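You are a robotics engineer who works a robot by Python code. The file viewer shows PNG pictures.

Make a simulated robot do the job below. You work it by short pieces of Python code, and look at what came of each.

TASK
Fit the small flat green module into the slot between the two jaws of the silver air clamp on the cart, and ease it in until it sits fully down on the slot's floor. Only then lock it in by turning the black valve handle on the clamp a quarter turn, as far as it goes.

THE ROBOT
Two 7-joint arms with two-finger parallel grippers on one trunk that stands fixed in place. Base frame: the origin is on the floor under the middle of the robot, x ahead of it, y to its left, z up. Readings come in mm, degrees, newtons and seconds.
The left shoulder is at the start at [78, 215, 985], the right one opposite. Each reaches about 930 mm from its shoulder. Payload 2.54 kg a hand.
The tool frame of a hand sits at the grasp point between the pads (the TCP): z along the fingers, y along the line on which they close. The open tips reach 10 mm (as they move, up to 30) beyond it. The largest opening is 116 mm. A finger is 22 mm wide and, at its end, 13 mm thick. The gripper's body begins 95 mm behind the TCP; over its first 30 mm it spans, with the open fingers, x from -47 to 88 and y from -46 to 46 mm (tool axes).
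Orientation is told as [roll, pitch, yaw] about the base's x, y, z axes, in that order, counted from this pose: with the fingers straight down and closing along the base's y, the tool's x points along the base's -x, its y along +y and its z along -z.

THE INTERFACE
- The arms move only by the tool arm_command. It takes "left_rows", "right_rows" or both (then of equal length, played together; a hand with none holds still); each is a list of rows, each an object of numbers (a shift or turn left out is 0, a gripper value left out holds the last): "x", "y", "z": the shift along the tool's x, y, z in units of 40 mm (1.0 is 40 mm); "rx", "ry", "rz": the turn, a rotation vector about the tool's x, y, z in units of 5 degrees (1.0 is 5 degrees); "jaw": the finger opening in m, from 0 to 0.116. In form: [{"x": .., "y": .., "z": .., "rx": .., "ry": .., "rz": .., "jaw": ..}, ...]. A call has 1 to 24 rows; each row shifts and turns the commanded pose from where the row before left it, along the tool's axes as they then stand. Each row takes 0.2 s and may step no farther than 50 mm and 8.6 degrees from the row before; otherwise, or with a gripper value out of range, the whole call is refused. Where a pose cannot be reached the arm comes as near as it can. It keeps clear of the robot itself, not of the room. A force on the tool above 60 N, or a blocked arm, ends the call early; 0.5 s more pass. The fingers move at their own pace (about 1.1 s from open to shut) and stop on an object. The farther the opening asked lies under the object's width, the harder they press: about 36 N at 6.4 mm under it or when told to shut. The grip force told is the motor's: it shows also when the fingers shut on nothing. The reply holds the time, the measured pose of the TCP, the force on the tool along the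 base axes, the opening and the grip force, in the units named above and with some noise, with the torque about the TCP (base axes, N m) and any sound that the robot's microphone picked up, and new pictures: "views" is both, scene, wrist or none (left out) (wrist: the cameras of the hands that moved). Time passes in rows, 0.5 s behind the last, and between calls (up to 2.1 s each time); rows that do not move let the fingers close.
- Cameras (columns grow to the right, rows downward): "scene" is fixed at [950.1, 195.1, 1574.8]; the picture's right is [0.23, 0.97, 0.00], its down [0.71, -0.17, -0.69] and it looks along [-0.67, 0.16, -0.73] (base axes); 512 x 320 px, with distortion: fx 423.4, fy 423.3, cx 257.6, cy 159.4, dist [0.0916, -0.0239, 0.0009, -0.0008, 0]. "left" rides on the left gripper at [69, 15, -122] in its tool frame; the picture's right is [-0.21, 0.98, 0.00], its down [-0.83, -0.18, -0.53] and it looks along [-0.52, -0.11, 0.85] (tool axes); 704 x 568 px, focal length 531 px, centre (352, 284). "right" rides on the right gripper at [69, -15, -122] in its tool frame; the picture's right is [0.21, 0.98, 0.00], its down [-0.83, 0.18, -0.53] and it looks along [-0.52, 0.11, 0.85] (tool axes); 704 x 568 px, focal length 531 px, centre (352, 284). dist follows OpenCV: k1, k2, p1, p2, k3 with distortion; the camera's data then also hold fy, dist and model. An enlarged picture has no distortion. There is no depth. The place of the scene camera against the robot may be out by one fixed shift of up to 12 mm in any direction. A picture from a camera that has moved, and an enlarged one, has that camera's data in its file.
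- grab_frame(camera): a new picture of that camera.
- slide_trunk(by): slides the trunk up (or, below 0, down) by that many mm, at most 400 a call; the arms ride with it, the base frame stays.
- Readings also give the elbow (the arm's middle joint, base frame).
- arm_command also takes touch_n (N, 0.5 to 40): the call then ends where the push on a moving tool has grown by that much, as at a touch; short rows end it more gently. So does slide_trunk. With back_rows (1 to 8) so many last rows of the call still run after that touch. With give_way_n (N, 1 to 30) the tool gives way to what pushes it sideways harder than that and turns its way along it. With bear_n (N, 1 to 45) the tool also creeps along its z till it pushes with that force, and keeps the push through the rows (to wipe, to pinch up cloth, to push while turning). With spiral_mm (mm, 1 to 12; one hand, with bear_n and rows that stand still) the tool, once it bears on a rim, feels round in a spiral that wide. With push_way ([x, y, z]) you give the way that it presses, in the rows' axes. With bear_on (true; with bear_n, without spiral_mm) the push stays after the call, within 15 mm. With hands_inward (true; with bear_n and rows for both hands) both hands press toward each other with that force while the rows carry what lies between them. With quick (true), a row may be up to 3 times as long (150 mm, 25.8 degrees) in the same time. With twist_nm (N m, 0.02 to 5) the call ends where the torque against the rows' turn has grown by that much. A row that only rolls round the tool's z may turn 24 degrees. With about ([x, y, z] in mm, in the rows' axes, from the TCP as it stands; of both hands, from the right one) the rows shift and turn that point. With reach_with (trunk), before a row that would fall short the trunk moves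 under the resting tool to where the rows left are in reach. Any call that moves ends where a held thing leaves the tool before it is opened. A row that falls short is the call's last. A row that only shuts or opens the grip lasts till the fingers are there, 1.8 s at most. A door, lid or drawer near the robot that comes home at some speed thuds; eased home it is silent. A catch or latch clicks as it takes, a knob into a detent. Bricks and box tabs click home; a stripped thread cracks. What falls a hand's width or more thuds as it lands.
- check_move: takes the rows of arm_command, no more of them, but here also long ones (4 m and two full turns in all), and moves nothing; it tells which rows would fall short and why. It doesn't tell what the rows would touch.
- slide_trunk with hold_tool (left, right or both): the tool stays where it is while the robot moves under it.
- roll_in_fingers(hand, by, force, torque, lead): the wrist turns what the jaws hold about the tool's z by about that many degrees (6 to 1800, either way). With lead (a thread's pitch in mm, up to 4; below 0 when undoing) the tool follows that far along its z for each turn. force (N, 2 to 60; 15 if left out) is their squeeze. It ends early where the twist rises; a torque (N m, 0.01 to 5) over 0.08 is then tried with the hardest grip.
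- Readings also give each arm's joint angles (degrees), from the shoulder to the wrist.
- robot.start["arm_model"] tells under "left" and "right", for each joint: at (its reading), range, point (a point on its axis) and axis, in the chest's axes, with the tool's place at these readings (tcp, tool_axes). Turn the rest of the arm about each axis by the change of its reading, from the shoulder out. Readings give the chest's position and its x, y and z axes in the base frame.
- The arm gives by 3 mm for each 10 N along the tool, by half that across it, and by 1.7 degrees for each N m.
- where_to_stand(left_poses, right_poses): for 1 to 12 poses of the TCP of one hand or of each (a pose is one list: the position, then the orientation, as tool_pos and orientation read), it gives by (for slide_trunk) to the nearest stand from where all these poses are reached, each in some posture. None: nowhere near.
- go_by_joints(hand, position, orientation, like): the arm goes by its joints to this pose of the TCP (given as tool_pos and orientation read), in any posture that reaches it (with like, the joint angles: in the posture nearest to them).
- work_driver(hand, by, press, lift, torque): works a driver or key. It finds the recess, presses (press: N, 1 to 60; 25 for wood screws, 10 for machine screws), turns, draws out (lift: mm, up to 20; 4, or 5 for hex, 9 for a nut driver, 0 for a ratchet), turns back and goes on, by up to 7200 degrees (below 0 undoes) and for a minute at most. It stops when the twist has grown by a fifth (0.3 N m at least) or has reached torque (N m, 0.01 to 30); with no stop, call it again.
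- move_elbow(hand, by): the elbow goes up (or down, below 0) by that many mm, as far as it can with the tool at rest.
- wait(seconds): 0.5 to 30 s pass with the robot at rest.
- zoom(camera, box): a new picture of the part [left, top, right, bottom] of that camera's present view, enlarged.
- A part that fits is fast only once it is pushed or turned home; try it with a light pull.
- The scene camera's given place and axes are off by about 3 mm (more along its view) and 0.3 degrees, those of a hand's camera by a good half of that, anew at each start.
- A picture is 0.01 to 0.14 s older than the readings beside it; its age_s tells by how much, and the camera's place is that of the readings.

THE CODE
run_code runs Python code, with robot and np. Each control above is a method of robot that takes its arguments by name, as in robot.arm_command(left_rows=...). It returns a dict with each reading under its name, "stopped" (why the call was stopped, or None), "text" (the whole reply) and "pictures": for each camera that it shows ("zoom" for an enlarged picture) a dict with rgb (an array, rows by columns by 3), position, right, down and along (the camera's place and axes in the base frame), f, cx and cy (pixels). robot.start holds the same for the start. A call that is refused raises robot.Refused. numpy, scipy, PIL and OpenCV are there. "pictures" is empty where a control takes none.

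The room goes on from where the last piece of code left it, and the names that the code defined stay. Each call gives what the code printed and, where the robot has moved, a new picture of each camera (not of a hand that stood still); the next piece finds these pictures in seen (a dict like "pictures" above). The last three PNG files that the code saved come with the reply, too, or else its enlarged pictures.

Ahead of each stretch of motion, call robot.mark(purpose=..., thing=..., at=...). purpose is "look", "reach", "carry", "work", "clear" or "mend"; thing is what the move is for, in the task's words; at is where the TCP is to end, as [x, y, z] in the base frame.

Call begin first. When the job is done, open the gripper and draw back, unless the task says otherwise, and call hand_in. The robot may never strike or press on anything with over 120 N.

Request:
begin()

```text
The code runs in /workdir/runs/start0.
time_s: 0.0
left_tool_pos: [366.9, 386.1, 1108.7]
left_orientation: [0.0, 0.0, 0.0]
left_contact_force: [0.1, 0.2, -0.3]
left_wrist_torque: [0.04, 0.0, -0.03]
left_finger_gap: 116.1
left_grasp_force: 0.0
left_joint angles: [8.7, 131.5, 19.3, 96.1, 136.9, -108.4, 18.3]
left_elbow: [60.8, 472.0, 1221.3]
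right_tool_pos: [331.1, 44.3, 1209.3]
right_orientation: [0.0, -0.1, 0.1]
right_contact_force: [0.3, 0.2, 0.0]
right_wrist_torque: [0.02, 0.0, 0.0]
right_finger_gap: 115.7
right_grasp_force: 0.1
right_joint angles: [148.6, 8.7, -85.9, 71.3, -34.4, 115.2, -101.6]
right_elbow: [259.7, -247.0, 1285.2]
trunk travel left (down, up): [-222.0, 67.0]
chest position: [48.5, -0.7, 984.8]
chest axes: [[1.0, 0.0, 0.0], [0.0, 1.0, 0.0], [0.0, 0.0, 1.0]]
at 0 s; pictures: scene, right, left
```

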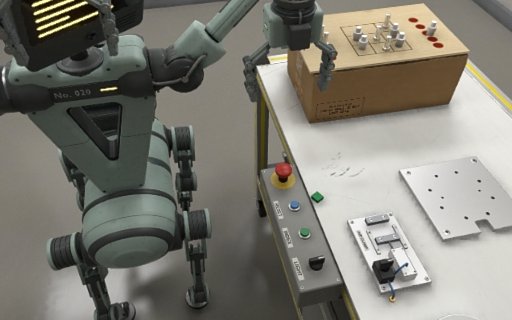

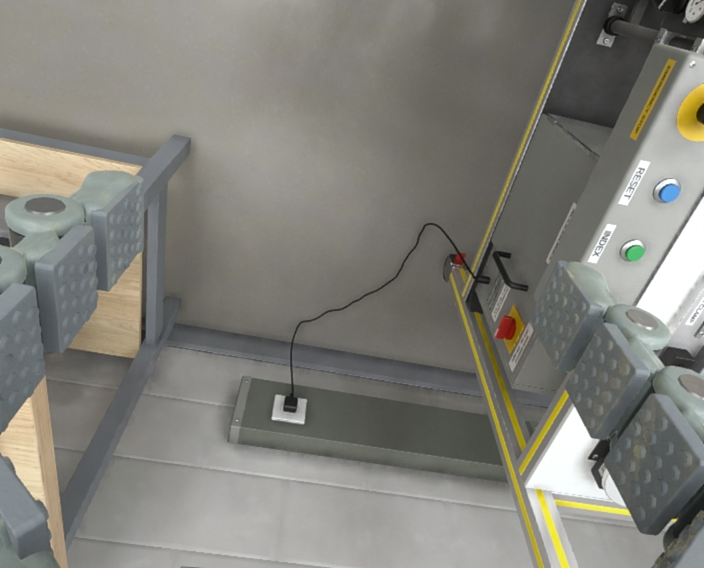

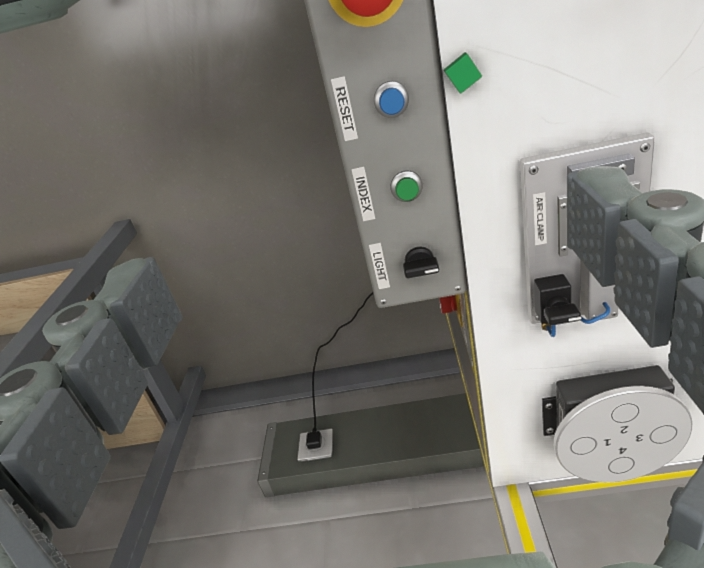

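```python
from PIL import Image
import cv2
print(robot.start.keys())
for k,v in robot.start['pictures'].items():
    print(k,{a:(np.round(b,4).tolist() if a!='rgb' and not isinstance(b,str) else None) for a,b in v.items()})
print(robot.start['arm_model'])
def z(cam,box,name):
    r=robot.zoom(camera=cam,box=box); p=r['pictures']['zoom']
    Image.fromarray(p['rgb']).save(name); return p
zs1=z('scene',[335,200,445,310],'a.png')
zs2=z('scene',[295,175,345,220],'b.png')
zl1=z('left',[490,110,704,350],'c.png')
for p in (zs1,zs2,zl1): print(p['rgb'].shape,{a:b for a,b in p.items() if a!='rgb'})
```

```text
dict_keys(['stopped', 'text', 'time_s', 'left_tool_pos', 'left_orientation', 'left_contact_force', 'left_wrist_torque', 'left_finger_gap', 'left_grasp_force', 'left_joint angles', 'left_elbow', 'right_tool_pos', 'right_orientation', 'right_contact_force', 'right_wrist_torque', 'right_finger_gap', 'right_grasp_force', 'right_joint angles', 'right_elbow', 'trunk travel left (down, up)', 'chest position', 'chest axes', 'pictures', 'arm_model'])
scene {'position': [950.1, 195.1, 1574.8], 'right': [0.2301, 0.9732, 0.0], 'down': [0.7076, -0.1673, -0.6865], 'along': [-0.6681, 0.1579, -0.7271], 'f': 423.4, 'cx': 257.6, 'cy': 159.4, 'fy': 423.3, 'dist': [0.0916, -0.0239, 0.0009, -0.0008, 0.0], 'model': None, 'age_s': 0.056, 'rgb': None}
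right {'position': [261.7, 28.7, 1330.0], 'right': [-0.2151, 0.9766, 0.0009], 'down': [0.8251, 0.1812, 0.5351], 'along': [0.5223, 0.1159, -0.8448], 'f': 530.6, 'cx': 352.0, 'cy': 284.0, 'age_s': 0.025, 'rgb': None}
left {'position': [299.6, 401.4, 1230.3], 'right': [0.2149, 0.9767, 0.0015], 'down': [0.8252, -0.1824, 0.5346], 'along': [0.5223, -0.1137, -0.8451], 'f': 530.6, 'cx': 352.0, 'cy': 284.0, 'age_s': 0.037, 'rgb': None}
{'left': {'at': [8.75, 131.54, 19.29, 96.12, 136.92, -108.38, 18.32], 'range': [[-66.0, 170.0], [-23.0, 147.0], [-147.0, 147.0], [2.0, 144.0], [-164.0, 164.0], [-115.0, 115.0], [-172.0, 172.0]], 'point': [[30.0, 150.6, 0.0], [30.0, 215.0, 0.0], [19.4, 293.6, 68.8], [12.6, 472.6, 237.2], [110.5, 454.6, 285.4], [318.8, 385.8, 358.4], [318.9, 385.8, 303.4]], 'axis': [[0.0, -1.0, 0.0], [0.9884, 0.0, 0.1521], [0.1008, -0.7485, -0.6554], [0.434, 0.6259, -0.648], [-0.9009, 0.2977, -0.3158], [-0.3137, -0.9495, -0.0001], [-0.0004, 0.0, 1.0]], 'slides': [False, False, False, False, False, False, False], 'tcp': [318.9, 385.8, 123.4], 'tool_axes': [[-1.0, -0.0007, -0.0004], [-0.0007, 1.0, 0.0], [0.0004, 0.0, -1.0]]}, 'right': {'at': [148.63, 8.7, -85.93, 71.34, -34.39, 115.16, -101.62], 'range': [[-66.0, 170.0], [-23.0, 147.0], [-147.0, 147.0], [2.0, 144.0], [-164.0, 164.0], [-115.0, 115.0], [-172.0, 172.0]], 'point': [[30.0, -150.6, 0.0], [30.0, -215.0, 0.0], [84.0, -230.9, 88.6], [210.5, -248.2, 298.7], [239.9, -161.0, 360.1], [281.9, 43.8, 458.8], [282.0, 43.9, 403.8]], 'axis': [[0.0, -1.0, 0.0], [0.8538, 0.0, -0.5206], [0.5146, -0.1512, 0.844], [-0.8572, -0.0701, 0.5102], [0.1817, 0.8858, 0.427], [-0.9795, 0.2013, -0.0008], [0.0012, 0.0018, -1.0]], 'slides': [False, False, False, False, False, False, False], 'tcp': [282.2, 44.2, 223.8], 'tool_axes': [[-1.0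, -0.0001, -0.0012], [-0.0001, 1.0, 0.0018], [0.0012, 0.0018, -1.0]]}}
(320, 512, 3) {'position': array([ 950.1,  195.1, 1574.8]), 'right': array([0.2301, 0.9732, 0.    ]), 'down': array([ 0.7076, -0.1673, -0.6865]), 'along': array([-0.6681,  0.1579, -0.7271]), 'f': 1247.8, 'cx': -128.3, 'cy': -117.7, 'age_s': 0.056}
(320, 512, 3) {'position': array([ 950.1,  195.1, 1574.8]), 'right': array([0.2301, 0.9732, 0.    ]), 'down': array([ 0.7076, -0.1673, -0.6865]), 'along': array([-0.6681,  0.1579, -0.7271]), 'f': 3019.2, 'cx': -187.8, 'cy': -111.0, 'age_s': 0.056}
(568, 704, 3) {'position': array([ 299.6,  401.4, 1230.3]), 'right': array([0.2149, 0.9767, 0.0015]), 'down': array([ 0.8252, -0.1824,  0.5346]), 'along': array([ 0.5223, -0.1137, -0.8451]), 'f': 1255.7, 'cx': -129.1, 'cy': 411.8, 'age_s': 0.037}
at 0 s; pictures: a.png, b.png, c.png
```

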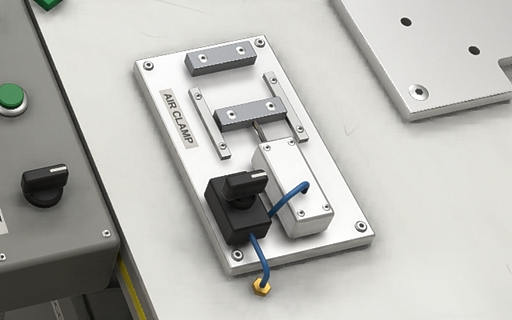

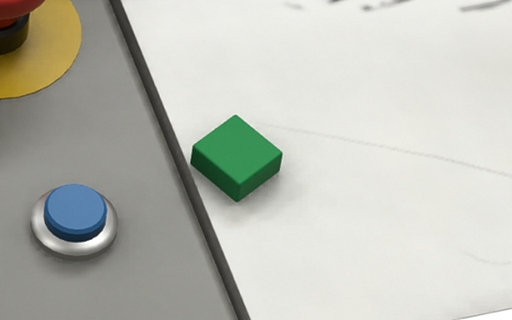

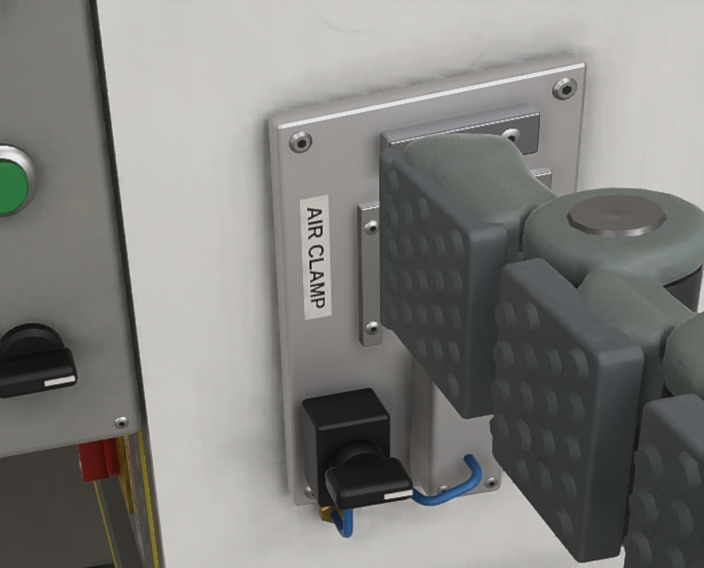

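```python
zs3=z('scene',[350,205,420,255],'a.png')
zs4=z('scene',[360,245,420,295],'b.png')
zl2=z('left',[420,30,520,115],'c.png')
for p in (zs3,zs4,zl2): print(p['rgb'].shape,{a:b for a,b in p.items() if a in('f','cx','cy')})
```

```text
(320, 512, 3) {'f': 2718.2, 'cx': -553.1, 'cy': -288.7}
(320, 512, 3) {'f': 2735.8, 'cx': -587.3, 'cy': -544.3}
(568, 704, 3) {'f': 3545.5, 'cx': -436.5, 'cy': 1697.3}
at 0 s; pictures: a.png, b.png, c.png
```

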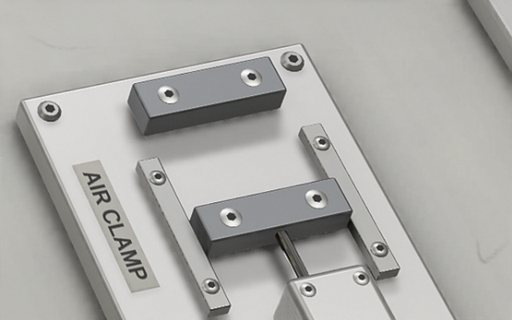

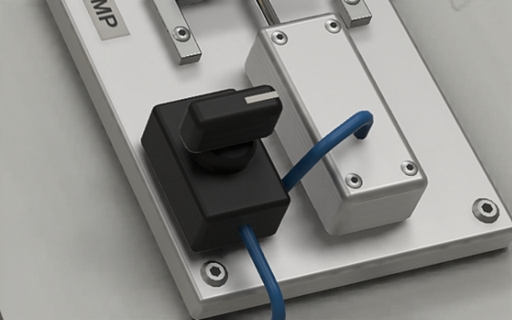

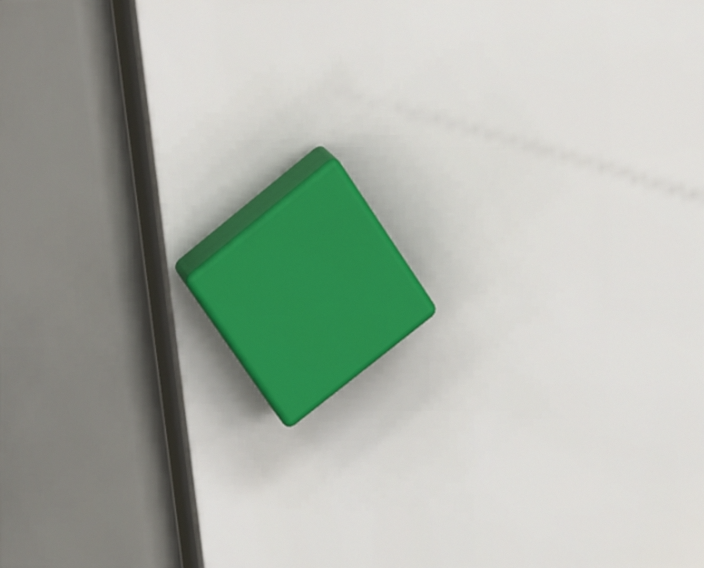

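```python
def ray(p,u,v):
    d=np.array(p['along'])+np.array(p['right'])*(u-p['cx'])/p['f']+np.array(p['down'])*(v-p['cy'])/p['f']
    return np.array(p['position'],float),d/np.linalg.norm(d)
def tri(*obs):
    A=np.zeros((3,3));b=np.zeros(3);rs=[]
    for p,u,v in obs:
        o,d=ray(p,u,v);M=np.eye(3)-np.outer(d,d);A+=M;b+=M@o;rs.append((o,M))
    X=np.linalg.solve(A,b)
    return X,[np.round(M@(X-o),1) for o,M in rs]
def onz(p,u,v,zz):
    o,d=ray(p,u,v);return o+d*(zz-o[2])/d[2]
def proj(p,X):
    d=np.array(X)-p['position'];w=d@p['along']
    return np.array([p['cx']+p['f']*(d@p['right'])/w,p['cy']+p['f']*(d@p['down'])/w])
S=robot.start['pictures']
for n,a,b in [('m1',(zl2,337,161),(zs2,235,115)),('m2',(zl2,436,311),(zs2,282,153)),('m3',(zl2,288,427),(zs2,239,187)),('m4',(zl2,188,279),(zs2,192,151)),
 ('b1',(zl1,300,142),(zs3,49,110)),('b2',(zl1,565,88),(zs3,291,60)),('b3',(zl1,491,483),(zs4,485,209)),('r1',(zl1,372,227),(zs3,157,177)),('r2',(zl1,372,328),(zs3,210,286)),('j',(zl1,511,136),(zs3,251,76)),
 ('mark',(zl1,398,495),(zs4,262,98))]:
    X,e=tri(a,b);print(n,X.round(1),e)
zr=z('right',[600,150,704,280],'a.png'); zl3=z('left',[340,70,470,220],'b.png'); zs5=z('scene',[275,195,325,245],'c.png')
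```

```text
m1 [381.2 470.1 815. ] [array([-0. , -0.1, -0. ]), array([0. , 0.1, 0. ])]
m2 [399.2 479.6 814.7] [array([0. , 0.1, 0. ]), array([-0. , -0.1, -0. ])]
m3 [408.4 462.2 813.7] [array([0., 0., 0.]), array([-0., -0., -0.])]
m4 [390.3 452.9 812.5] [array([-0.1, -0.3, -0. ]), array([0.1, 0.3, 0. ])]
b1 [480.1 513.8 816.8] [array([0.1, 0.7, 0.2]), array([-0.1, -0.7, -0.2])]
b2 [480.1 601.7 817. ] [array([0. , 0.9, 0.5]), array([-0. , -0.9, -0.5])]
b3 [638.2 588.3 826.6] [array([0.6, 7.6, 3.8]), array([-0.6, -7.6, -3.8])]
r1 [515.7 536.6 820.8] [array([0.1, 0.7, 0.3]), array([-0.1, -0.7, -0.3])]
r2 [557.5 536.6 820.2] [array([0.1, 0.8, 0.3]), array([-0.1, -0.8, -0.3])]
j [489.  580.6 826.6] [array([0.1, 0.9, 0.4]), array([-0.1, -0.9, -0.4])]
mark [604.3 532.  861.2] [array([0.1, 0.9, 0.4]), array([-0.1, -0.9, -0.4])]
at 0 s; pictures: a.png, b.png, c.png
```

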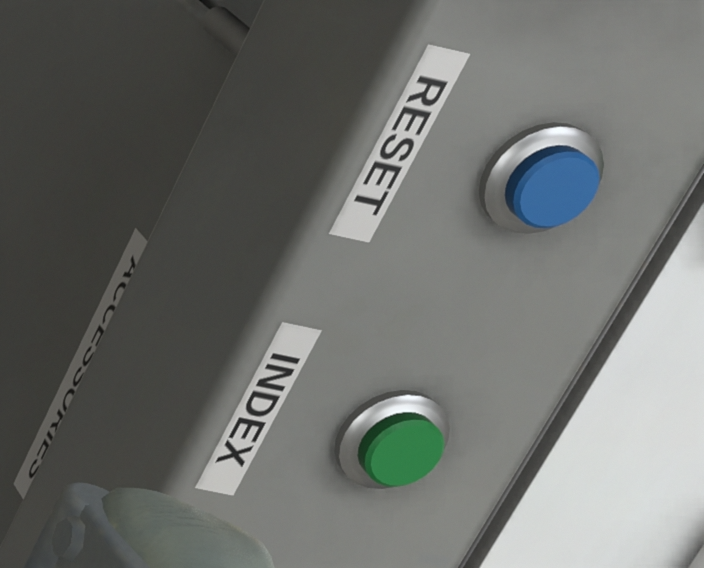

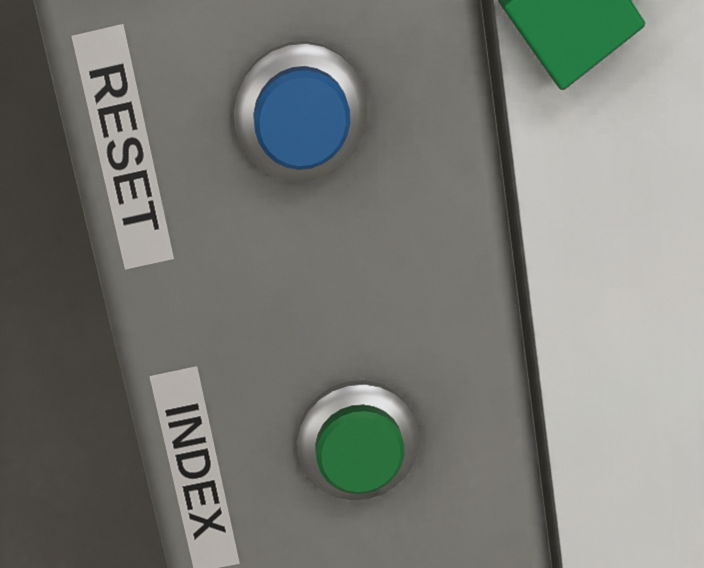

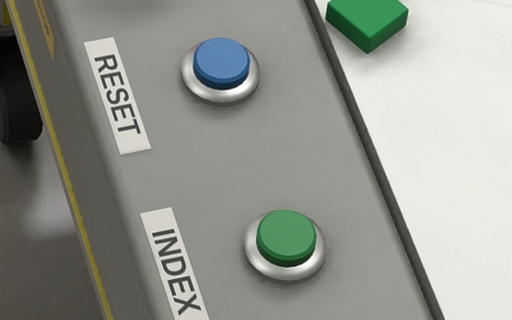

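```python
pts={'blue':((557,189),(302,119),(221,60)),'green':((405,451),(360,450),(286,234)),
'R1':((429,44),(72,35),(84,43)),'R2':((470,54),(123,24),(113,38)),'R3':((369,242),(173,259),(151,148)),'R4':((329,234),(125,269),(121,153)),
'I1':((282,323),(150,376),(140,213)),'I2':((321,330),(197,367),(170,208))}
for n,(a,b,c) in pts.items():
    X,e=tri((zr,*a),(zl3,*b)); X2,e2=tri((zs5,*c),(zl3,*b))
    o,d=ray(zs5,*c);M=np.eye(3)-np.outer(d,d)
    print(n,X.round(1),e[0],X2.round(1),e2[0],'scene off',(M@(X-o)).round(1))
```

```text
blue [406.  410.8 797.2] [ 0.7 -0.   0.2] [403.1 410.1 811.4] [0.1 0.4 0. ] scene off [ 8.5 -1.1 -6.4]
green [481.4 410.8 797.2] [0.7 0.  0.3] [476.7 410.4 810.2] [0.  0.1 0. ] scene off [ 9.1 -1.4 -6. ]
R1 [381.  367.  788.6] [ 0.7 -0.   0.1] [378.8 367.4 803. ] [ 0.2  0.7 -0. ] scene off [ 8.4 -1.5 -6.5]
R2 [381.2 377.9 788.6] [ 0.7 -0.   0.1] [379. 378. 803.] [0.2 0.6 0. ] scene off [ 8.3 -1.3 -6.5]
R3 [431.4 377.8 789.1] [ 0.8 -0.   0.2] [428.  378.1 803. ] [0.1 0.4 0. ] scene off [ 8.7 -1.7 -6.3]
R4 [431.5 366.9 789. ] [ 0.6 -0.   0.2] [427.8 367.5 803.2] [0.2 0.5 0. ] scene off [ 9.1 -1.8 -6.5]
I1 [456.9 367.  788.9] [ 0.6 -0.   0.2] [452.5 367.5 802.4] [0.2 0.6 0. ] scene off [ 9.2 -1.5 -6.3]
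I2 [456.9 377.9 788.7] [ 0.8 -0.   0.3] [452.8 378.  802.2] [0.2 0.6 0. ] scene off [ 9.  -1.2 -6.1]
at 0 s; pictures: none, as the robot has not moved
```

```python
sh=np.array([8.3,-1.4,-6.3])
def fix(p):
    q=dict(p);q['position']=np.array(p['position'])+sh;return q
zs1f,zs2f,zs3f,zs4f=map(fix,(zs1,zs2,zs3,zs4))
for n,a,b in [('m1',(zl2,337,161),(zs2f,235,115)),('m2',(zl2,436,311),(zs2f,282,153)),('m3',(zl2,288,427),(zs2f,239,187)),('m4',(zl2,188,279),(zs2f,192,151)),
 ('m4b',(zl2,175,266),(zs2f,191,165)),
 ('b1',(zl1,300,142),(zs3f,49,110)),('b2',(zl1,565,88),(zs3f,291,60)),('r1',(zl1,372,227),(zs3f,157,177)),('r2',(zl1,372,328),(zs3f,210,286)),('j',(zl1,511,136),(zs3f,251,76)),
 ('plateTL',(zl1,278,125),(zs3f,22,100)),('plateTR',(zl1,585,64),(zs3f,301,44)),
 ('lab1',(zl1,300,200),(zs3f,71,166)),('lab2',(zl1,331,315),(zs3f,160,286)),
 ('mark',(zl1,398,495),(zs4f,262,98))]:
    X,e=tri(a,b);print(n,X.round(1),e[0])
zs6=fix(z('scene',[355,210,405,248],'a.png'))
zs7=fix(z('scene',[250,130,400,260],'b.png'))
zl4=z('left',[520,260,620,345],'c.png')
for p in (zs6,zs7,zl4): print(p['rgb'].shape,{a:b for a,b in p.items() if a in('f','cx','cy')})
```

```text
m1 [383.8 472.  801.1] [-0.1 -0.6 -0.1]
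m2 [402.3 481.5 801.2] [-0.1 -0.5 -0.1]
m3 [411.7 463.7 800.4] [-0.1 -0.4 -0.1]
m4 [393.2 454.3 798.9] [-0.1 -0.6 -0.1]
m4b [393.2 454.3 791.4] [-0.  -0.2 -0. ]
b1 [484.9 515.9 805.1] [-0.1 -0.4 -0.1]
b2 [484.7 605.2 805.4] [-0.  -0.7 -0.4]
r1 [521.1 538.8 809.7] [-0.1 -0.5 -0.2]
r2 [563.6 538.5 809.9] [-0.1 -0.5 -0.2]
j [493.9 583.7 815.3] [-0.  -0.6 -0.3]
plateTL [477.8 509.2 803.2] [-0.  -0.3 -0.1]
plateTR [478.2 612.3 803.8] [-0.  -0.6 -0.3]
lab1 [507.4 515.  804.4] [-0.1 -0.6 -0.2]
lab2 [557.4 524.9 805.1] [-0.1 -0.4 -0.2]
mark [611.2 533.6 852.2] [-0.  -0.5 -0.2]
(320, 512, 3) {'f': 3582.1, 'cx': -769.5, 'cy': -423.1}
(320, 512, 3) {'f': 1046.2, 'cx': 90.9, 'cy': 72.5}
(568, 704, 3) {'f': 3545.5, 'cx': -1104.8, 'cy': 160.4}
at 0 s; pictures: a.png, b.png, c.png
```

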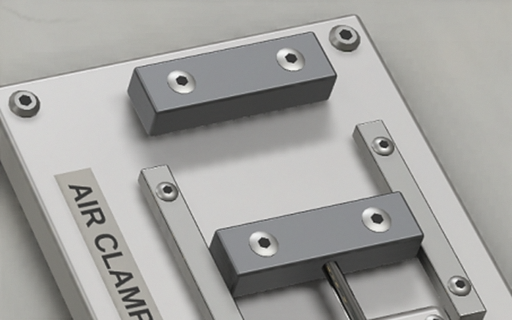

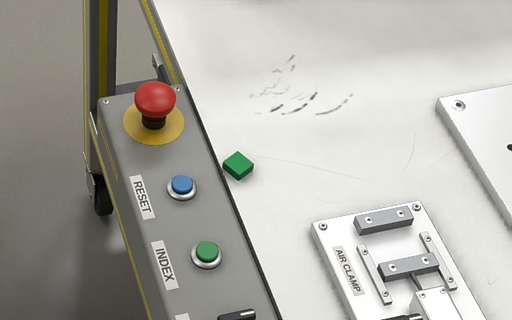

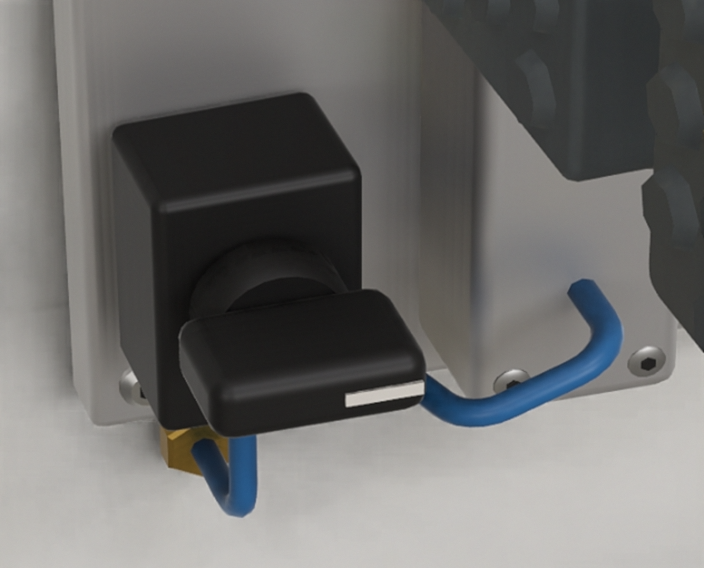

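```python
for n,(u,v),zz in [('fixTL',(135,67),814),('fixTR',(314,31),814),('fixBR',(336,74),814),('fixBL',(156,111),814),('fixBLb',(149,137),803.5),('fixBRb',(329,98),803.5),
 ('movTL',(215,229),814),('movTR',(399,191),814),('movBR',(424,235),814),('movBL',(238,275),814),('movBLb',(233,297),803.5),
 ('railL1',(141,169),808.5),('railL2',(168,164),808.5),('railR1',(355,125),808.5),('railR2',(381,120),808.5),
 ('s1',(180,81),815.3),('s2',(290,58),815.3),('s3',(263,243),815.3),('s4',(376,219),815.3)]:
    print(n,onz(zs6,u,v,zz).round(1))
print()
for n,a,b in [('mk1',(zl4,345,394),(zs4f,245,98)),('mk2',(zl4,423,380),(zs4f,277,91)),('mk3',(zl4,424,394),(zs4f,280,98)),('mk4',(zl4,346,407),(zs4f,247,104)),
   ('body1',(zl4,160,207),(zs4f,154,106)),('h1',(zl4,218,398),(zs4f,190,102)),('h2',(zl4,224,432),(zs4f,198,123))]:
    X,e=tri(a,b);print(n,X.round(1),e[0])
for n,(u,v) in [('a',(337,161)),('b',(436,311)),('c',(288,427)),('d',(188,279))]: print(onz(zl2,u,v,800.3).round(1))
for (u,v) in [(134,0),(203,568),(112,0),(182,568)]: print(onz(zl2,u,v,791).round(1))
print('estop',tri((zs7,155,95),(S['left'],365,-10)))
print(onz(zs7,154,124,790))
```

```text
fixTL [486.8 543.6 814. ]
fixTR [486.9 593.2 814. ]
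fixBR [500.7 592.8 814. ]
fixBL [500.7 543.4 814. ]
fixBLb [501.4 543.3 803.5]
fixBRb [500.9 593.3 803.5]
movTL [536.9 543.4 814. ]
movTR [537.1 592.6 814. ]
movBR [550.4 592.9 814. ]
movBL [550.4 543.4 814. ]
movBLb [550.3 544.4 803.5]
railL1 [513.  535.1 808.5]
railL2 [513.1 542.4 808.5]
railR1 [513.1 593.6 808.5]
railR2 [513.2 600.7 808.5]
s1 [494.3 552.4 815.3]
s2 [494.1 582.8 815.3]
s3 [544.1 552.6 815.3]
s4 [544.1 582.7 815.3]

mk1 [610.  528.7 852.1] [-0.  -0.5 -0.2]
mk2 [609.9 538.9 852. ] [-0.  -0.4 -0.2]
mk3 [612.3 538.9 852. ] [-0.  -0.5 -0.2]
mk4 [612.  528.6 852.2] [-0.1 -0.7 -0.3]
body1 [593.6 512.8 826.2] [-0.1 -0.6 -0.2]
h1 [607.3 512.5 851.7] [-0.1 -0.5 -0.2]
h2 [613.8 512.9 850.8] [-0.1 -1.  -0.4]
[384.1 472.7 800.3]
[402.6 482.2 800.3]
[411.9 464.2 800.3]
[393.  454.7 800.3]
[364.2 453.6 791. ]
[428.7 453.6 791. ]
[363.7 451.2 791. ]
[428.1 451.1 791. ]
estop (array([324.24394385, 405.69244503, 832.1237648 ]), [array([-0.1, -0.4, -0. ]), array([0.1, 0.4, 0. ])])
[324.67807744 406.88297551 790.        ]
at 0 s; pictures: none, as the robot has not moved
```

```python
from scipy.spatial.transform import Rotation as Rot, Slerp
R0=np.diag([-1.,1,-1])
def RM(o): return Rot.from_euler('xyz',o,degrees=True).as_matrix()@R0
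def rows_from(p0,Ra,poses,jaws=None):
    rows=[];p=np.array(p0,float);R=Ra
    for i,(q,Q) in enumerate(poses):
        d=R.T@(np.array(q)-p)/40; rv=np.degrees(Rot.from_matrix(R.T@Q).as_rotvec())/5
        r=dict(x=d[0],y=d[1],z=d[2],rx=rv[0],ry=rv[1],rz=rv[2]); r={k:float(v) for k,v in r.items()}
        if jaws is not None and jaws[i] is not None: r['jaw']=float(jaws[i])
        rows.append(r);p=np.array(q,float);R=Q
    return rows
def ease(n): 
    t=np.arange(1,n+1)/n; return (1-np.cos(np.pi*t))/2
def line(p0,o0,p1,o1,n):
    sl=Slerp([0,1],Rot.from_matrix([RM(o0),RM(o1)]))
    return [(np.array(p0)+(np.array(p1)-np.array(p0))*s,sl(min(s,1)).as_matrix()) for s in ease(n)]
def show(r):
    print({k:r[k] for k in ('stopped','time_s','left_tool_pos','left_orientation','left_contact_force','left_wrist_torque','left_finger_gap','left_grasp_force','left_joint angles','left_elbow') if k in r})
print('box',onz(fix(S['scene']),310,122,791),onz(fix(S['scene']),449,104,791))
print(robot.where_to_stand(left_poses=[[398,468,820,0,0,27],[513,568,832,0,0,0],[611,526,865,0,0,90],[611,526,865,0,0,0],[611,526,865,0,0,-90]])['text'])
p0=robot.start['left_tool_pos'];o0=robot.start['left_orientation']
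P1=[397.9,468.4,875];O1=[0,0,27]
rows=rows_from(p0,RM(o0),line(p0,o0,P1,O1,10),[0.036]*10)
print(robot.check_move(left_rows=rows)['text'])
```

```text
box [139.29018997 535.65887795 791.        ] [157.23861378 949.79519667 791.        ]
by: 0.0
every row is in reach
at 0 s; pictures: scene
```

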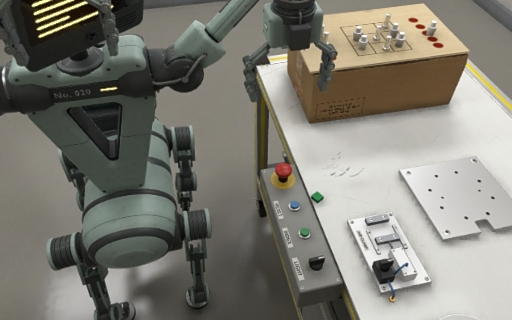

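```python
r=robot.check_move(left_rows=rows);print({k:v for k,v in r.items() if k!='pictures'})
zb=fix(z('scene',[270,0,480,130],'a.png'));print({a:b for a,b in zb.items() if a in('f','cx','cy')})
AM=robot.start['arm_model']['left'];ch=np.array(robot.start['chest position'])
def fk(q):
    P=np.array(AM['point'],float);A=np.array(AM['axis'],float);t=np.array(AM['tcp'],float);T=np.array(AM['tool_axes'],float).T
    for i in range(7):
        R=Rot.from_rotvec(A[i]/np.linalg.norm(A[i])*np.radians(q[i]-AM['at'][i])).as_matrix();c=P[i].copy()
        P[i+1:]=(P[i+1:]-c)@R.T+c;A[i+1:]=A[i+1:]@R.T;t=R@(t-c)+c;T=R@T
    return P+ch,A,t+ch,T
def sim(q,poses):
    q=np.array(q,float)
    for p,R in poses:
        for it in range(40):
            P,A,t,T=fk(q)
            e=np.r_[(p-t)/1000,Rot.from_matrix(R@T.T).as_rotvec()]
            J=np.array([np.r_[np.cross(A[i],(t-P[i])/1000),A[i]] for i in range(7)]).T
            q+=np.degrees(np.linalg.pinv(J)@e)*0.2
        print(p.round(0),q.round(0),P[3].round(0))
    return q
q=sim(AM['at'],line(p0,o0,P1,O1,10)+[(np.array([398,468,820.]),RM(O1))])
```

```text
{'stopped': None, 'text': 'every row is in reach', 'every row is in reach': ''}
{'f': 1051.4, 'cx': -29.8, 'cy': 391.6}
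[ 368.  388. 1103.] [   9.  131.   19.   97.  136. -108.   19.] [  60.  474. 1219.]
[ 370.  394. 1086.] [  10.  130.   17.   99.  135. -106.   21.] [  59.  481. 1212.]
[ 373.  403. 1061.] [  11.  127.   14.  101.  133. -104.   24.] [  58.  490. 1201.]
[ 378.  415. 1028.] [  12.  125.   10.  104.  129. -101.   27.] [  57.  500. 1186.]
[382. 427. 992.] [ 13. 122.   5. 107. 126. -98.  31.] [  57.  511. 1170.]
[387. 440. 956.] [ 14. 119.   0. 109. 122. -94.  34.] [  58.  520. 1155.]
[392. 451. 923.] [ 14. 117.  -4. 110. 118. -91.  37.] [  60.  527. 1143.]
[395. 461. 897.] [ 14. 116.  -8. 110. 116. -88.  39.] [  62.  531. 1134.]
[397. 466. 881.] [ 14. 115. -10. 110. 114. -86.  41.] [  64.  534. 1128.]
[398. 468. 875.] [ 14. 114. -10. 110. 114. -86.  41.] [  64.  535. 1127.]
[398. 468. 820.] [ 13. 111. -16. 113. 108. -80.  43.] [  70.  542. 1108.]
at 0 s; pictures: scene, a.png
```

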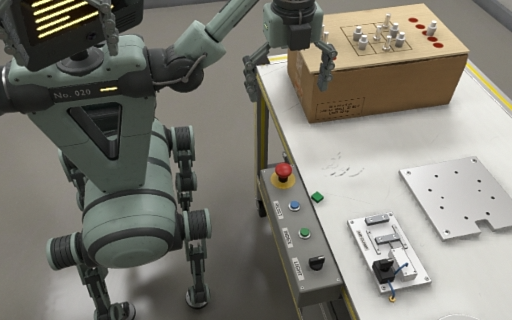

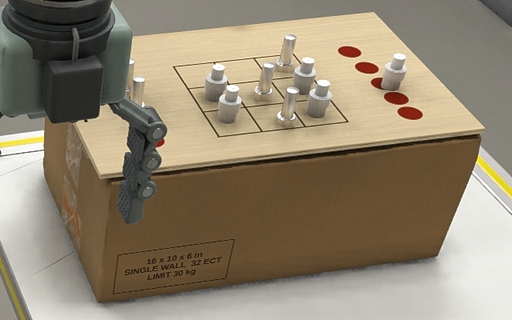

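```python
robot.mark(purpose='reach',thing='small flat green module',at=[398,468,820])
r=robot.arm_command(left_rows=rows);show(r);print(r['text'])
```

```text
{'stopped': None, 'time_s': 2.5, 'left_tool_pos': [397.0, 466.4, 874.7], 'left_orientation': [-0.3, -0.3, 26.9], 'left_contact_force': [0.1, 0.0, -0.1], 'left_wrist_torque': [-0.04, -0.01, 0.03], 'left_finger_gap': 36.0, 'left_grasp_force': 0.0, 'left_joint angles': [13.9, 114.0, -10.4, 110.7, 113.4, -85.8, 41.6], 'left_elbow': [64.6, 535.8, 1125.3]}
time_s: 2.5
left_tool_pos: [397.0, 466.4, 874.7]
left_orientation: [-0.3, -0.3, 26.9]
left_contact_force: [0.1, 0.0, -0.1]
left_wrist_torque: [-0.04, -0.01, 0.03]
left_finger_gap: 36.0
left_grasp_force: 0.0
left_joint angles: [13.9, 114.0, -10.4, 110.7, 113.4, -85.8, 41.6]
left_elbow: [64.6, 535.8, 1125.3]
right_tool_pos: [331.1, 44.3, 1209.3]
right_orientation: [0.0, -0.1, 0.1]
right_contact_force: [0.9, 0.3, -0.3]
right_wrist_torque: [0.01, 0.0, 0.02]
right_finger_gap: 115.7
right_grasp_force: 0.0
right_joint angles: [148.6, 8.7, -85.9, 71.4, -34.4, 115.1, -101.6]
right_elbow: [260.6, -246.7, 1285.5]
left joints allow a turn about the tool's z of: [220.0, -150.0]
trunk travel left (down, up): [-222.0, 67.0]
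chest position: [48.5, -0.7, 985.1]
chest axes: [[1.0, 0.0, 0.0], [0.0, 1.0, 0.0], [0.0, 0.0, 1.0]]
at 2 s; pictures: scene, left
```

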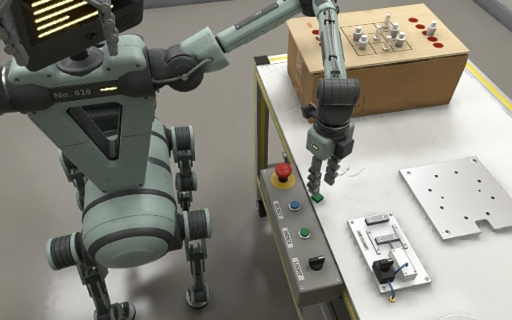

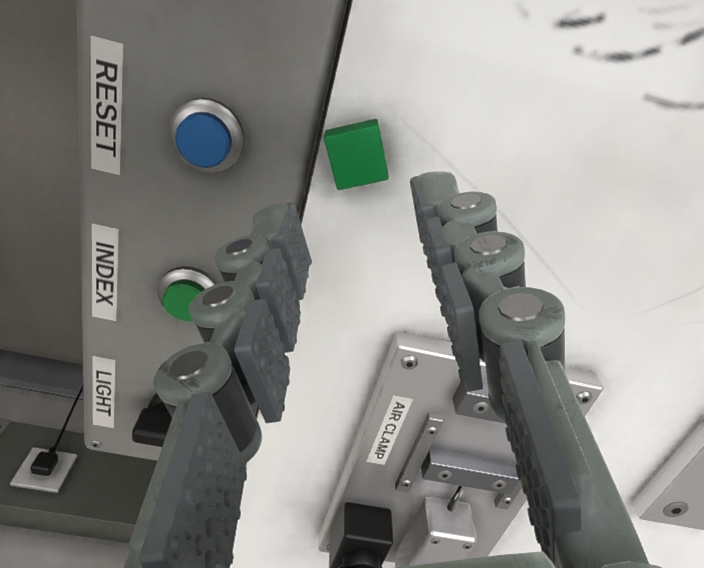

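```python
L1=seen['left'];r1=r
za=z('left',[240,90,480,284],'a.png')
zb=z('left',[370,320,620,522],'b.png')
zc=fix(z('scene',[280,155,365,208],'c.png'))
for p in (za,zb,zc): print(p['rgb'].shape,{a:b for a,b in p.items() if a!='rgb'})
```

```text
(568, 704, 3) {'position': array([329.3, 450.4, 994.9]), 'right': array([-0.2495,  0.9683, -0.0025]), 'down': array([0.8177, 0.212 , 0.5352]), 'along': array([ 0.5188,  0.1315, -0.8447]), 'f': 1553.4, 'cx': 328.6, 'cy': 568.0, 'age_s': 0.042}
(568, 704, 3) {'position': array([329.3, 450.4, 994.9]), 'right': array([-0.2495,  0.9683, -0.0025]), 'down': array([0.8177, 0.212 , 0.5352]), 'along': array([ 0.5188,  0.1315, -0.8447]), 'f': 1491.9, 'cx': -50.1, 'cy': -101.2, 'age_s': 0.042}
(320, 512, 3) {'position': array([ 958.4,  193.7, 1568.5]), 'right': array([0.2301, 0.9732, 0.    ]), 'down': array([ 0.7076, -0.1673, -0.6865]), 'along': array([-0.6681,  0.1579, -0.7271]), 'f': 2557.8, 'cx': -134.5, 'cy': 26.5, 'age_s': 0.094}
at 2 s; pictures: a.png, b.png, c.png
```

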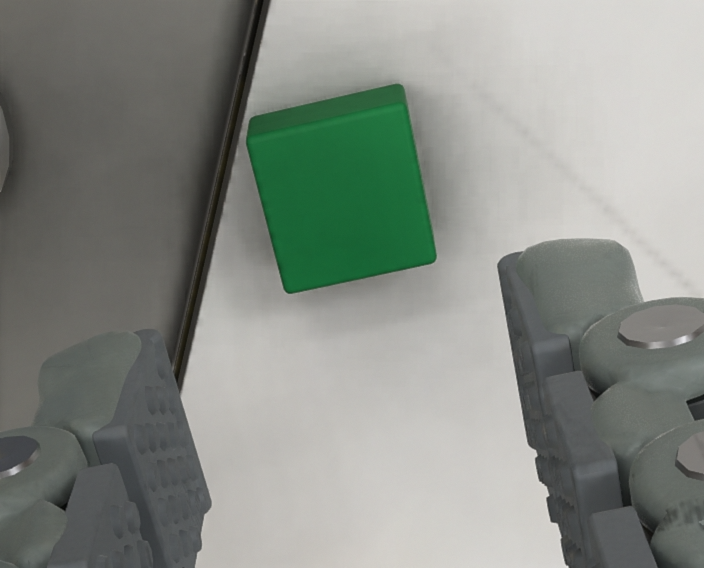

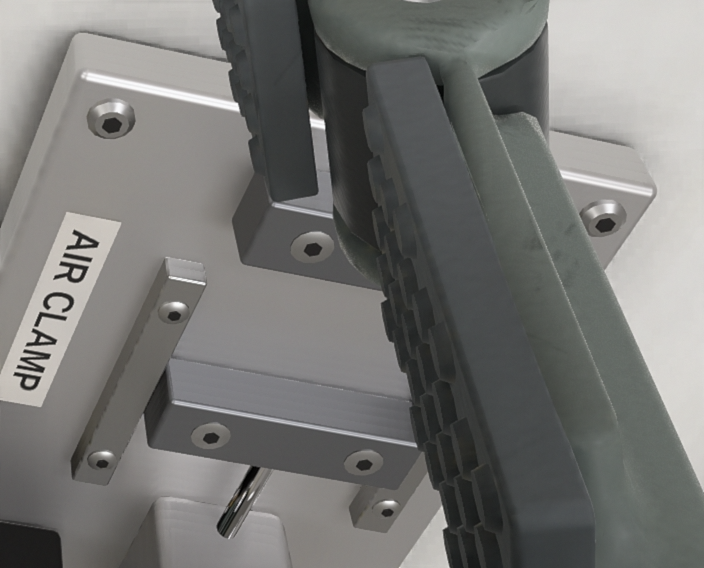

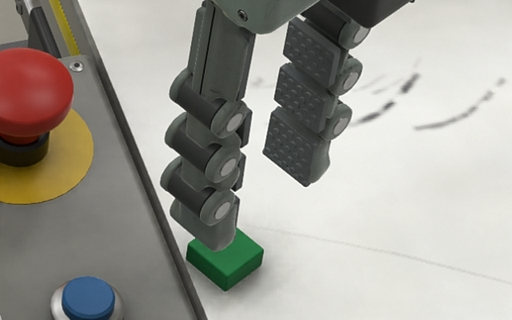

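```python
Rt=RM(r1['left_orientation']);pt=np.array(r1['left_tool_pos'])
def tool_plane(p,u,v,ax,val,Rt,pt):
    o,d=ray(p,u,v);o=Rt.T@(o-pt);d=Rt.T@d;return o+d*(val-o[ax])/d[ax]
print('cam in tool',Rt.T@(za['position']-pt))
for u,v,yy in [(157,331,-18),(211,505,-18),(125,427,-18),(498,262,18),(530,445,18),(533,343,18)]:
    print(tool_plane(za,u,v,1,yy,Rt,pt).round(1))
for a,b in [((498,262),(263,152)),((530,445),(306,186))]:
    X,e=tri((za,*a),(zc,*b));print('tip',(Rt.T@(X-pt)).round(1),e[0])
for n,obs in [('a',[(za,407,103),(zl2,337,161),(zs2f,235,115)]),('b',[(za,437,263),(zl2,436,311),(zs2f,282,153)]),('c',[(za,285,294),(zl2,288,427),(zs2f,239,187)]),('d',[(za,246,139),(zl2,188,279),(zs2f,192,151)]),
  ('a_b',[(za,403,83),(zl2,321,145)]),('d_b',[(za,250,117),(zl2,174,266),(zs2f,191,165)]),
  ('b1',[(zb,111,123),(zl1,300,142),(zs3f,49,110)]),('b2',[(zb,604,222),(zl1,565,88),(zs3f,291,60)]),('r1',[(zb,174,315),(zl1,372,227),(zs3f,157,177)]),('r2',[(zb,102,463),(zl1,372,328),(zs3f,210,286)]),
  ('s1',[(zb,313,249),(zs6,180,81)]),('s3',[(zb,211,438),(zs6,263,243)]),('s4',[(zb,364,465),(zs6,376,219)]),
  ('lab1',[(zb,67,212),(zl1,300,200),(zs3f,71,166)]),('lab2',[(zb,41,407),(zl1,331,315),(zs3f,160,286)]),
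  ('movTL',[(zb,168,400),(zs6,215,229)]),('fixBL',[(zb,242,264),(zs6,156,111)]),('rail',[(zb,206,283),(zs6,168,164)])]:
    X,e=tri(*obs);X2,_=tri(*obs[:2]);print(n,X.round(1),X2.round(1),[float(np.linalg.norm(k).round(1)) for k in e])
for zz in (789,791,794):
    print(zz,[onz(za,u,v,zz).round(1) for u,v in [(271,0),(181,385),(252,0),(172,360)]],[onz(zl2,u,v,zz).round(1) for u,v in [(134,0),(112,0)]],[onz(zs2f,u,v,zz).round(1) for u,v in [(120,0),(108,0)]])
```

```text
cam in tool [  66.98335842   15.7296372  -120.63638841]
[  2.7 -18.   41.9]
[-20.9 -18.   42.8]
[  4.7 -18.   14.1]
[ 38.   18.  -47.7]
[ 28.2  18.  -48.8]
[ 44.   18.  -70.7]
tip [ 4.3 20.7 37.2] [0.  0.1 0. ]
tip [-17.9  20.6  36.8] [-0.  -0.1 -0. ]
a [382.3 472.8 798.7] [392.  479.  756.8] [1.9, 2.1, 0.7]
b [401.1 482.3 799.1] [409.6 487.6 771.1] [1.6, 1.7, 0.7]
c [410.7 464.2 798.4] [416.4 466.2 781.5] [1.4, 1.7, 0.4]
d [392.  454.7 796.9] [395.6 455.9 783.7] [1.6, 1.8, 0.4]
a_b [390.6 478.1 751.5] [390.6 478.1 751.5] [1.2, 1.2]
d_b [391.7 454.7 789.1] [396.5 456.  770.6] [1.9, 1.9, 0.2]
b1 [484.3 516.8 803.6] [488.5 519.1 797. ] [1.3, 1.3, 0.7]
b2 [483.8 606.5 804.2] [485.9 609.2 801.1] [1.8, 1.5, 1.3]
r1 [520.6 539.7 808.4] [524.3 542.  803.8] [1.2, 1.3, 1.0]
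r2 [563.2 539.5 808.6] [566.9 541.5 804.7] [1.3, 1.2, 1.0]
s1 [492.8 554.4 813.5] [492.8 554.4 813.5] [1.0, 1.0]
s3 [543.  554.3 813.8] [543.  554.3 813.8] [0.9, 0.9]
s4 [542.9 584.6 813.9] [542.9 584.6 813.9] [1.0, 1.0]
lab1 [506.8 515.9 802.7] [511.9 518.5 795.5] [1.3, 1.5, 0.9]
lab2 [556.9 525.8 803.4] [562.  528.1 797.8] [1.3, 1.4, 0.8]
movTL [536.2 544.2 813. ] [536.2 544.2 813. ] [0.3, 0.3]
fixBL [499.8 544.7 812.9] [499.8 544.7 812.9] [0.7, 0.7]
rail [511.9 543.7 806.6] [511.9 543.7 806.6] [0.4, 0.4]
789 [array([374.6, 454. , 789. ]), array([430.5, 453.7, 789. ]), array([375.2, 451.6, 789. ]), array([426.9, 451.6, 789. ])] [array([364.5, 453.8, 789. ]), array([363.9, 451.4, 789. ])] [array([317.4, 453.7, 789. ]), array([316.5, 449.7, 789. ])]
791 [array([374.2, 453.9, 791. ]), array([429.5, 453.7, 791. ]), array([374.8, 451.6, 791. ]), array([426. , 451.6, 791. ])] [array([364.2, 453.6, 791. ]), array([363.7, 451.2, 791. ])] [array([319.1, 453.1, 791. ]), array([318.1, 449.1, 791. ])]
794 [array([373.5, 453.9, 794. ]), array([428.1, 453.6, 794. ]), array([374.1, 451.6, 794. ]), array([424.6, 451.6, 794. ])] [array([363.7, 453.2, 794. ]), array([363.2, 450.8, 794. ])] [array([321.6, 452.1, 794. ]), array([320.6, 448.1, 794. ])]
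at 2 s; pictures: none, as the robot has not moved
```

```python
Rs=RM(o0);ps=np.array(p0)
for u,v,yy in [(150,258,-58),(181,312,-58),(569,170,58),(568,248,58)]:
    print(tool_plane(S['left'],u,v,1,yy,Rs,ps).round(1))
for u,v,yy in [(381,152,58),(381,325,58),(470,235,58),(462,417,58)]:
    print(tool_plane(zl1,u,v,1,yy,Rs,ps).round(1))
g=robot.grab_frame(camera='left');print(g['text']);print({a:b for a,b in g['pictures']['left'].items() if a!='rgb'})
zd=z('left',[240,190,350,300],'a.png')
ze=z('left',[385,160,495,270],'b.png')
im=zc['rgb'].copy()
for P in [(0,0,0),(11,18,30),(-11,18,30),(11,18,10),(-11,18,10),(11,-18,30),(-11,-18,30)]:
    uv=proj(zc,pt+Rt@np.array(P));cv2.circle(im,tuple(int(round(k)) for k in uv),2,(255,0,0),-1)
Image.fromarray(im).resize((1024,640),Image.LANCZOS).save('c.png')
for p in (zd,ze): print({a:b for a,b in p.items() if a in('f','cx','cy')})
```

```text
[  5.8 -58.   12.5]
[-15.8 -58.   15.2]
[10.4 58.   4.5]
[-12.5  58.    5.3]
[ 8.9 58.   5.5]
[-12.5  58.    5.7]
[  9.8  58.  -17.7]
[-10.2  58.  -17.5]
taken
{'position': array([329.3, 450.4, 994.9]), 'right': array([-0.2495,  0.9683, -0.0025]), 'down': array([0.8177, 0.212 , 0.5352]), 'along': array([ 0.5188,  0.1315, -0.8447]), 'f': 530.6, 'cx': 352.0, 'cy': 284.0, 'age_s': 0.042}
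{'f': 2739.7, 'cx': 646.3, 'cy': 485.4}
{'f': 2739.7, 'cx': -102.4, 'cy': 640.3}
at 2 s; pictures: a.png, b.png, c.png
```

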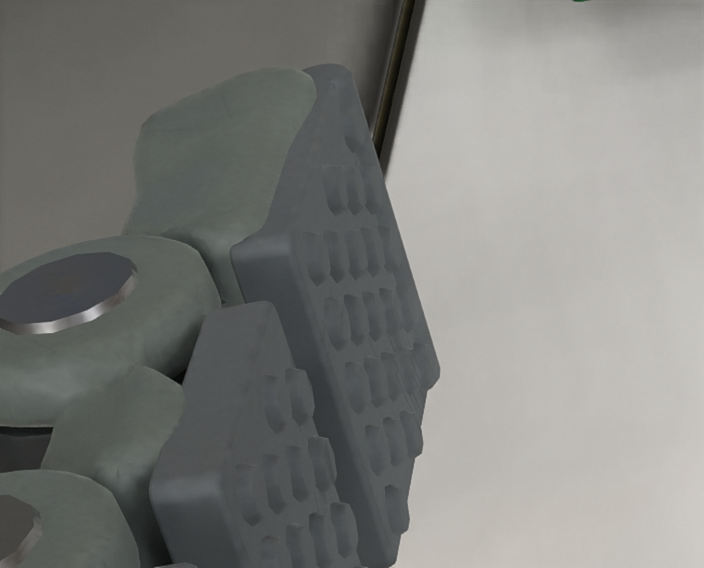

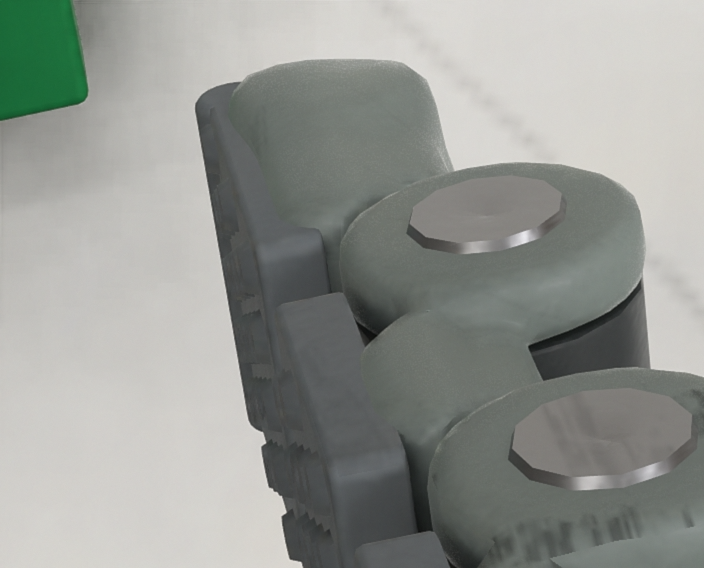

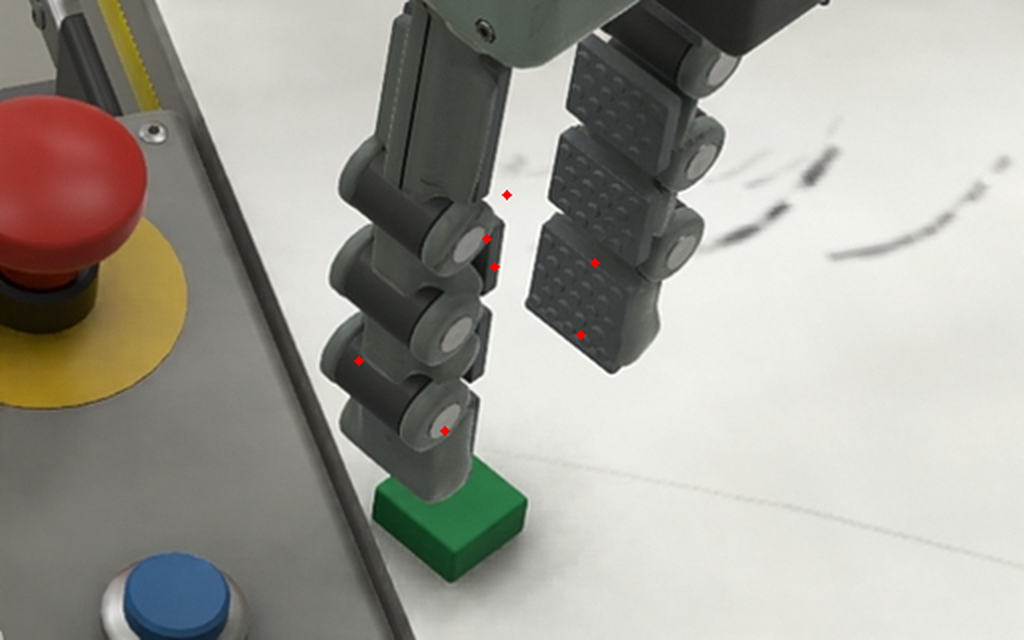

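```python
M={}
for n,obs in [('a',[(za,407,103),(zs2f,235,115)]),('b',[(za,437,263),(zs2f,282.5,153)]),('c',[(za,285,294),(zs2f,239,187)]),('d',[(za,246,139),(zs2f,191.5,149)])]:
    M[n],e=tri(*obs);print(n,M[n].round(1),e[0])
mc=np.mean(list(M.values()),0);print('centre',mc)
C=[onz(za,u,v,mc[2]) for u,v in [(407,103),(437,263),(285,294),(246,139)]]
for i in range(4):
    d=C[(i+1)%4]-C[i];print(np.linalg.norm(d).round(1),np.degrees(np.arctan2(d[1],d[0])).round(1))
for h in (7,8,9,10): print(h,proj(zs2f,M['c']-[0,0,h]).round(1),proj(zc,M['c']-[0,0,h])*2,proj(za,C[0]-[0,0,h]).round(1))
t1,_=tri((ze,194,97),(zc,262.5,152));t2,_=tri((ze,250,430),(zc,306,187))
print(Rt.T@(t1-pt),Rt.T@(t2-pt))
zt=(Rt.T@((t1+t2)/2-pt))[2]
t3=tool_plane(zd,348,62,2,zt,Rt,pt);t4=tool_plane(zd,442,378,2,zt,Rt,pt);print(t3,t4)
tipT=(Rt.T@(t1-pt)+Rt.T@(t2-pt)+t3+t4)/4;print('tip centre tool',tipT,'world',pt+Rt@tipT)
print('TCP for tips at module top',mc-RM(O1)@tipT)
```

```text
a [380.7 473.1 796.9] [-0.1 -0.3 -0. ]
b [399.9 482.7 797.8] [-0.1 -0.3 -0.1]
c [409.6 464.4 797.4] [-0.  -0.1 -0. ]
d [390.5 454.7 796.4] [-0. -0. -0.]
centre [395.18528281 468.74667269 797.13196222]
21.8 26.6
20.9 -63.3
21.7 -153.1
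21.0 117.1
7 [236.9 200.3] [450.51627343 580.41432323] [404.9  87.8]
8 [236.5 202.2] [449.98022152 583.6197886 ] [404.6  85.8]
9 [236.2 204.1] [449.44496775 586.82048127] [404.3  83.7]
10 [235.9 205.9] [448.91051034 590.0164119 ] [404.   81.6]
[ 4.46791284 20.6089239  37.29785429] [-18.2571647   20.31339458  36.75065056]
[  4.88958828 -16.63720166  37.02425242] [-18.15104096 -16.68112856  37.02425242]
tip centre tool [-6.76267613  1.90099707 37.02425242] world [402.43142374 471.06975725 837.70221832]
TCP for tips at module top [390.02272886 463.98268118 834.15621464]
at 2 s; pictures: none, as the robot has not moved
```

```python
from scipy.optimize import least_squares
zr2=z('right',[520,245,650,385],'a.png'); zr3=z('right',[50,160,180,300],'b.png')
for p in (zr2,zr3): print({a:b for a,b in p.items() if a!='rgb'})
```

```text
{'position': array([ 261.8,   28.6, 1330. ]), 'right': array([-0.215 ,  0.9766,  0.0011]), 'down': array([0.8251, 0.181 , 0.5351]), 'along': array([ 0.5223,  0.116 , -0.8448]), 'f': 2152.6, 'cx': -593.3, 'cy': 158.2, 'age_s': 0.03}
{'position': array([ 261.8,   28.6, 1330. ]), 'right': array([-0.215 ,  0.9766,  0.0011]), 'down': array([0.8251, 0.181 , 0.5351]), 'along': array([ 0.5223,  0.116 , -0.8448]), 'f': 2152.6, 'cx': 1313.5, 'cy': 503.1, 'age_s': 0.03}
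at 2 s; pictures: a.png, b.png
```

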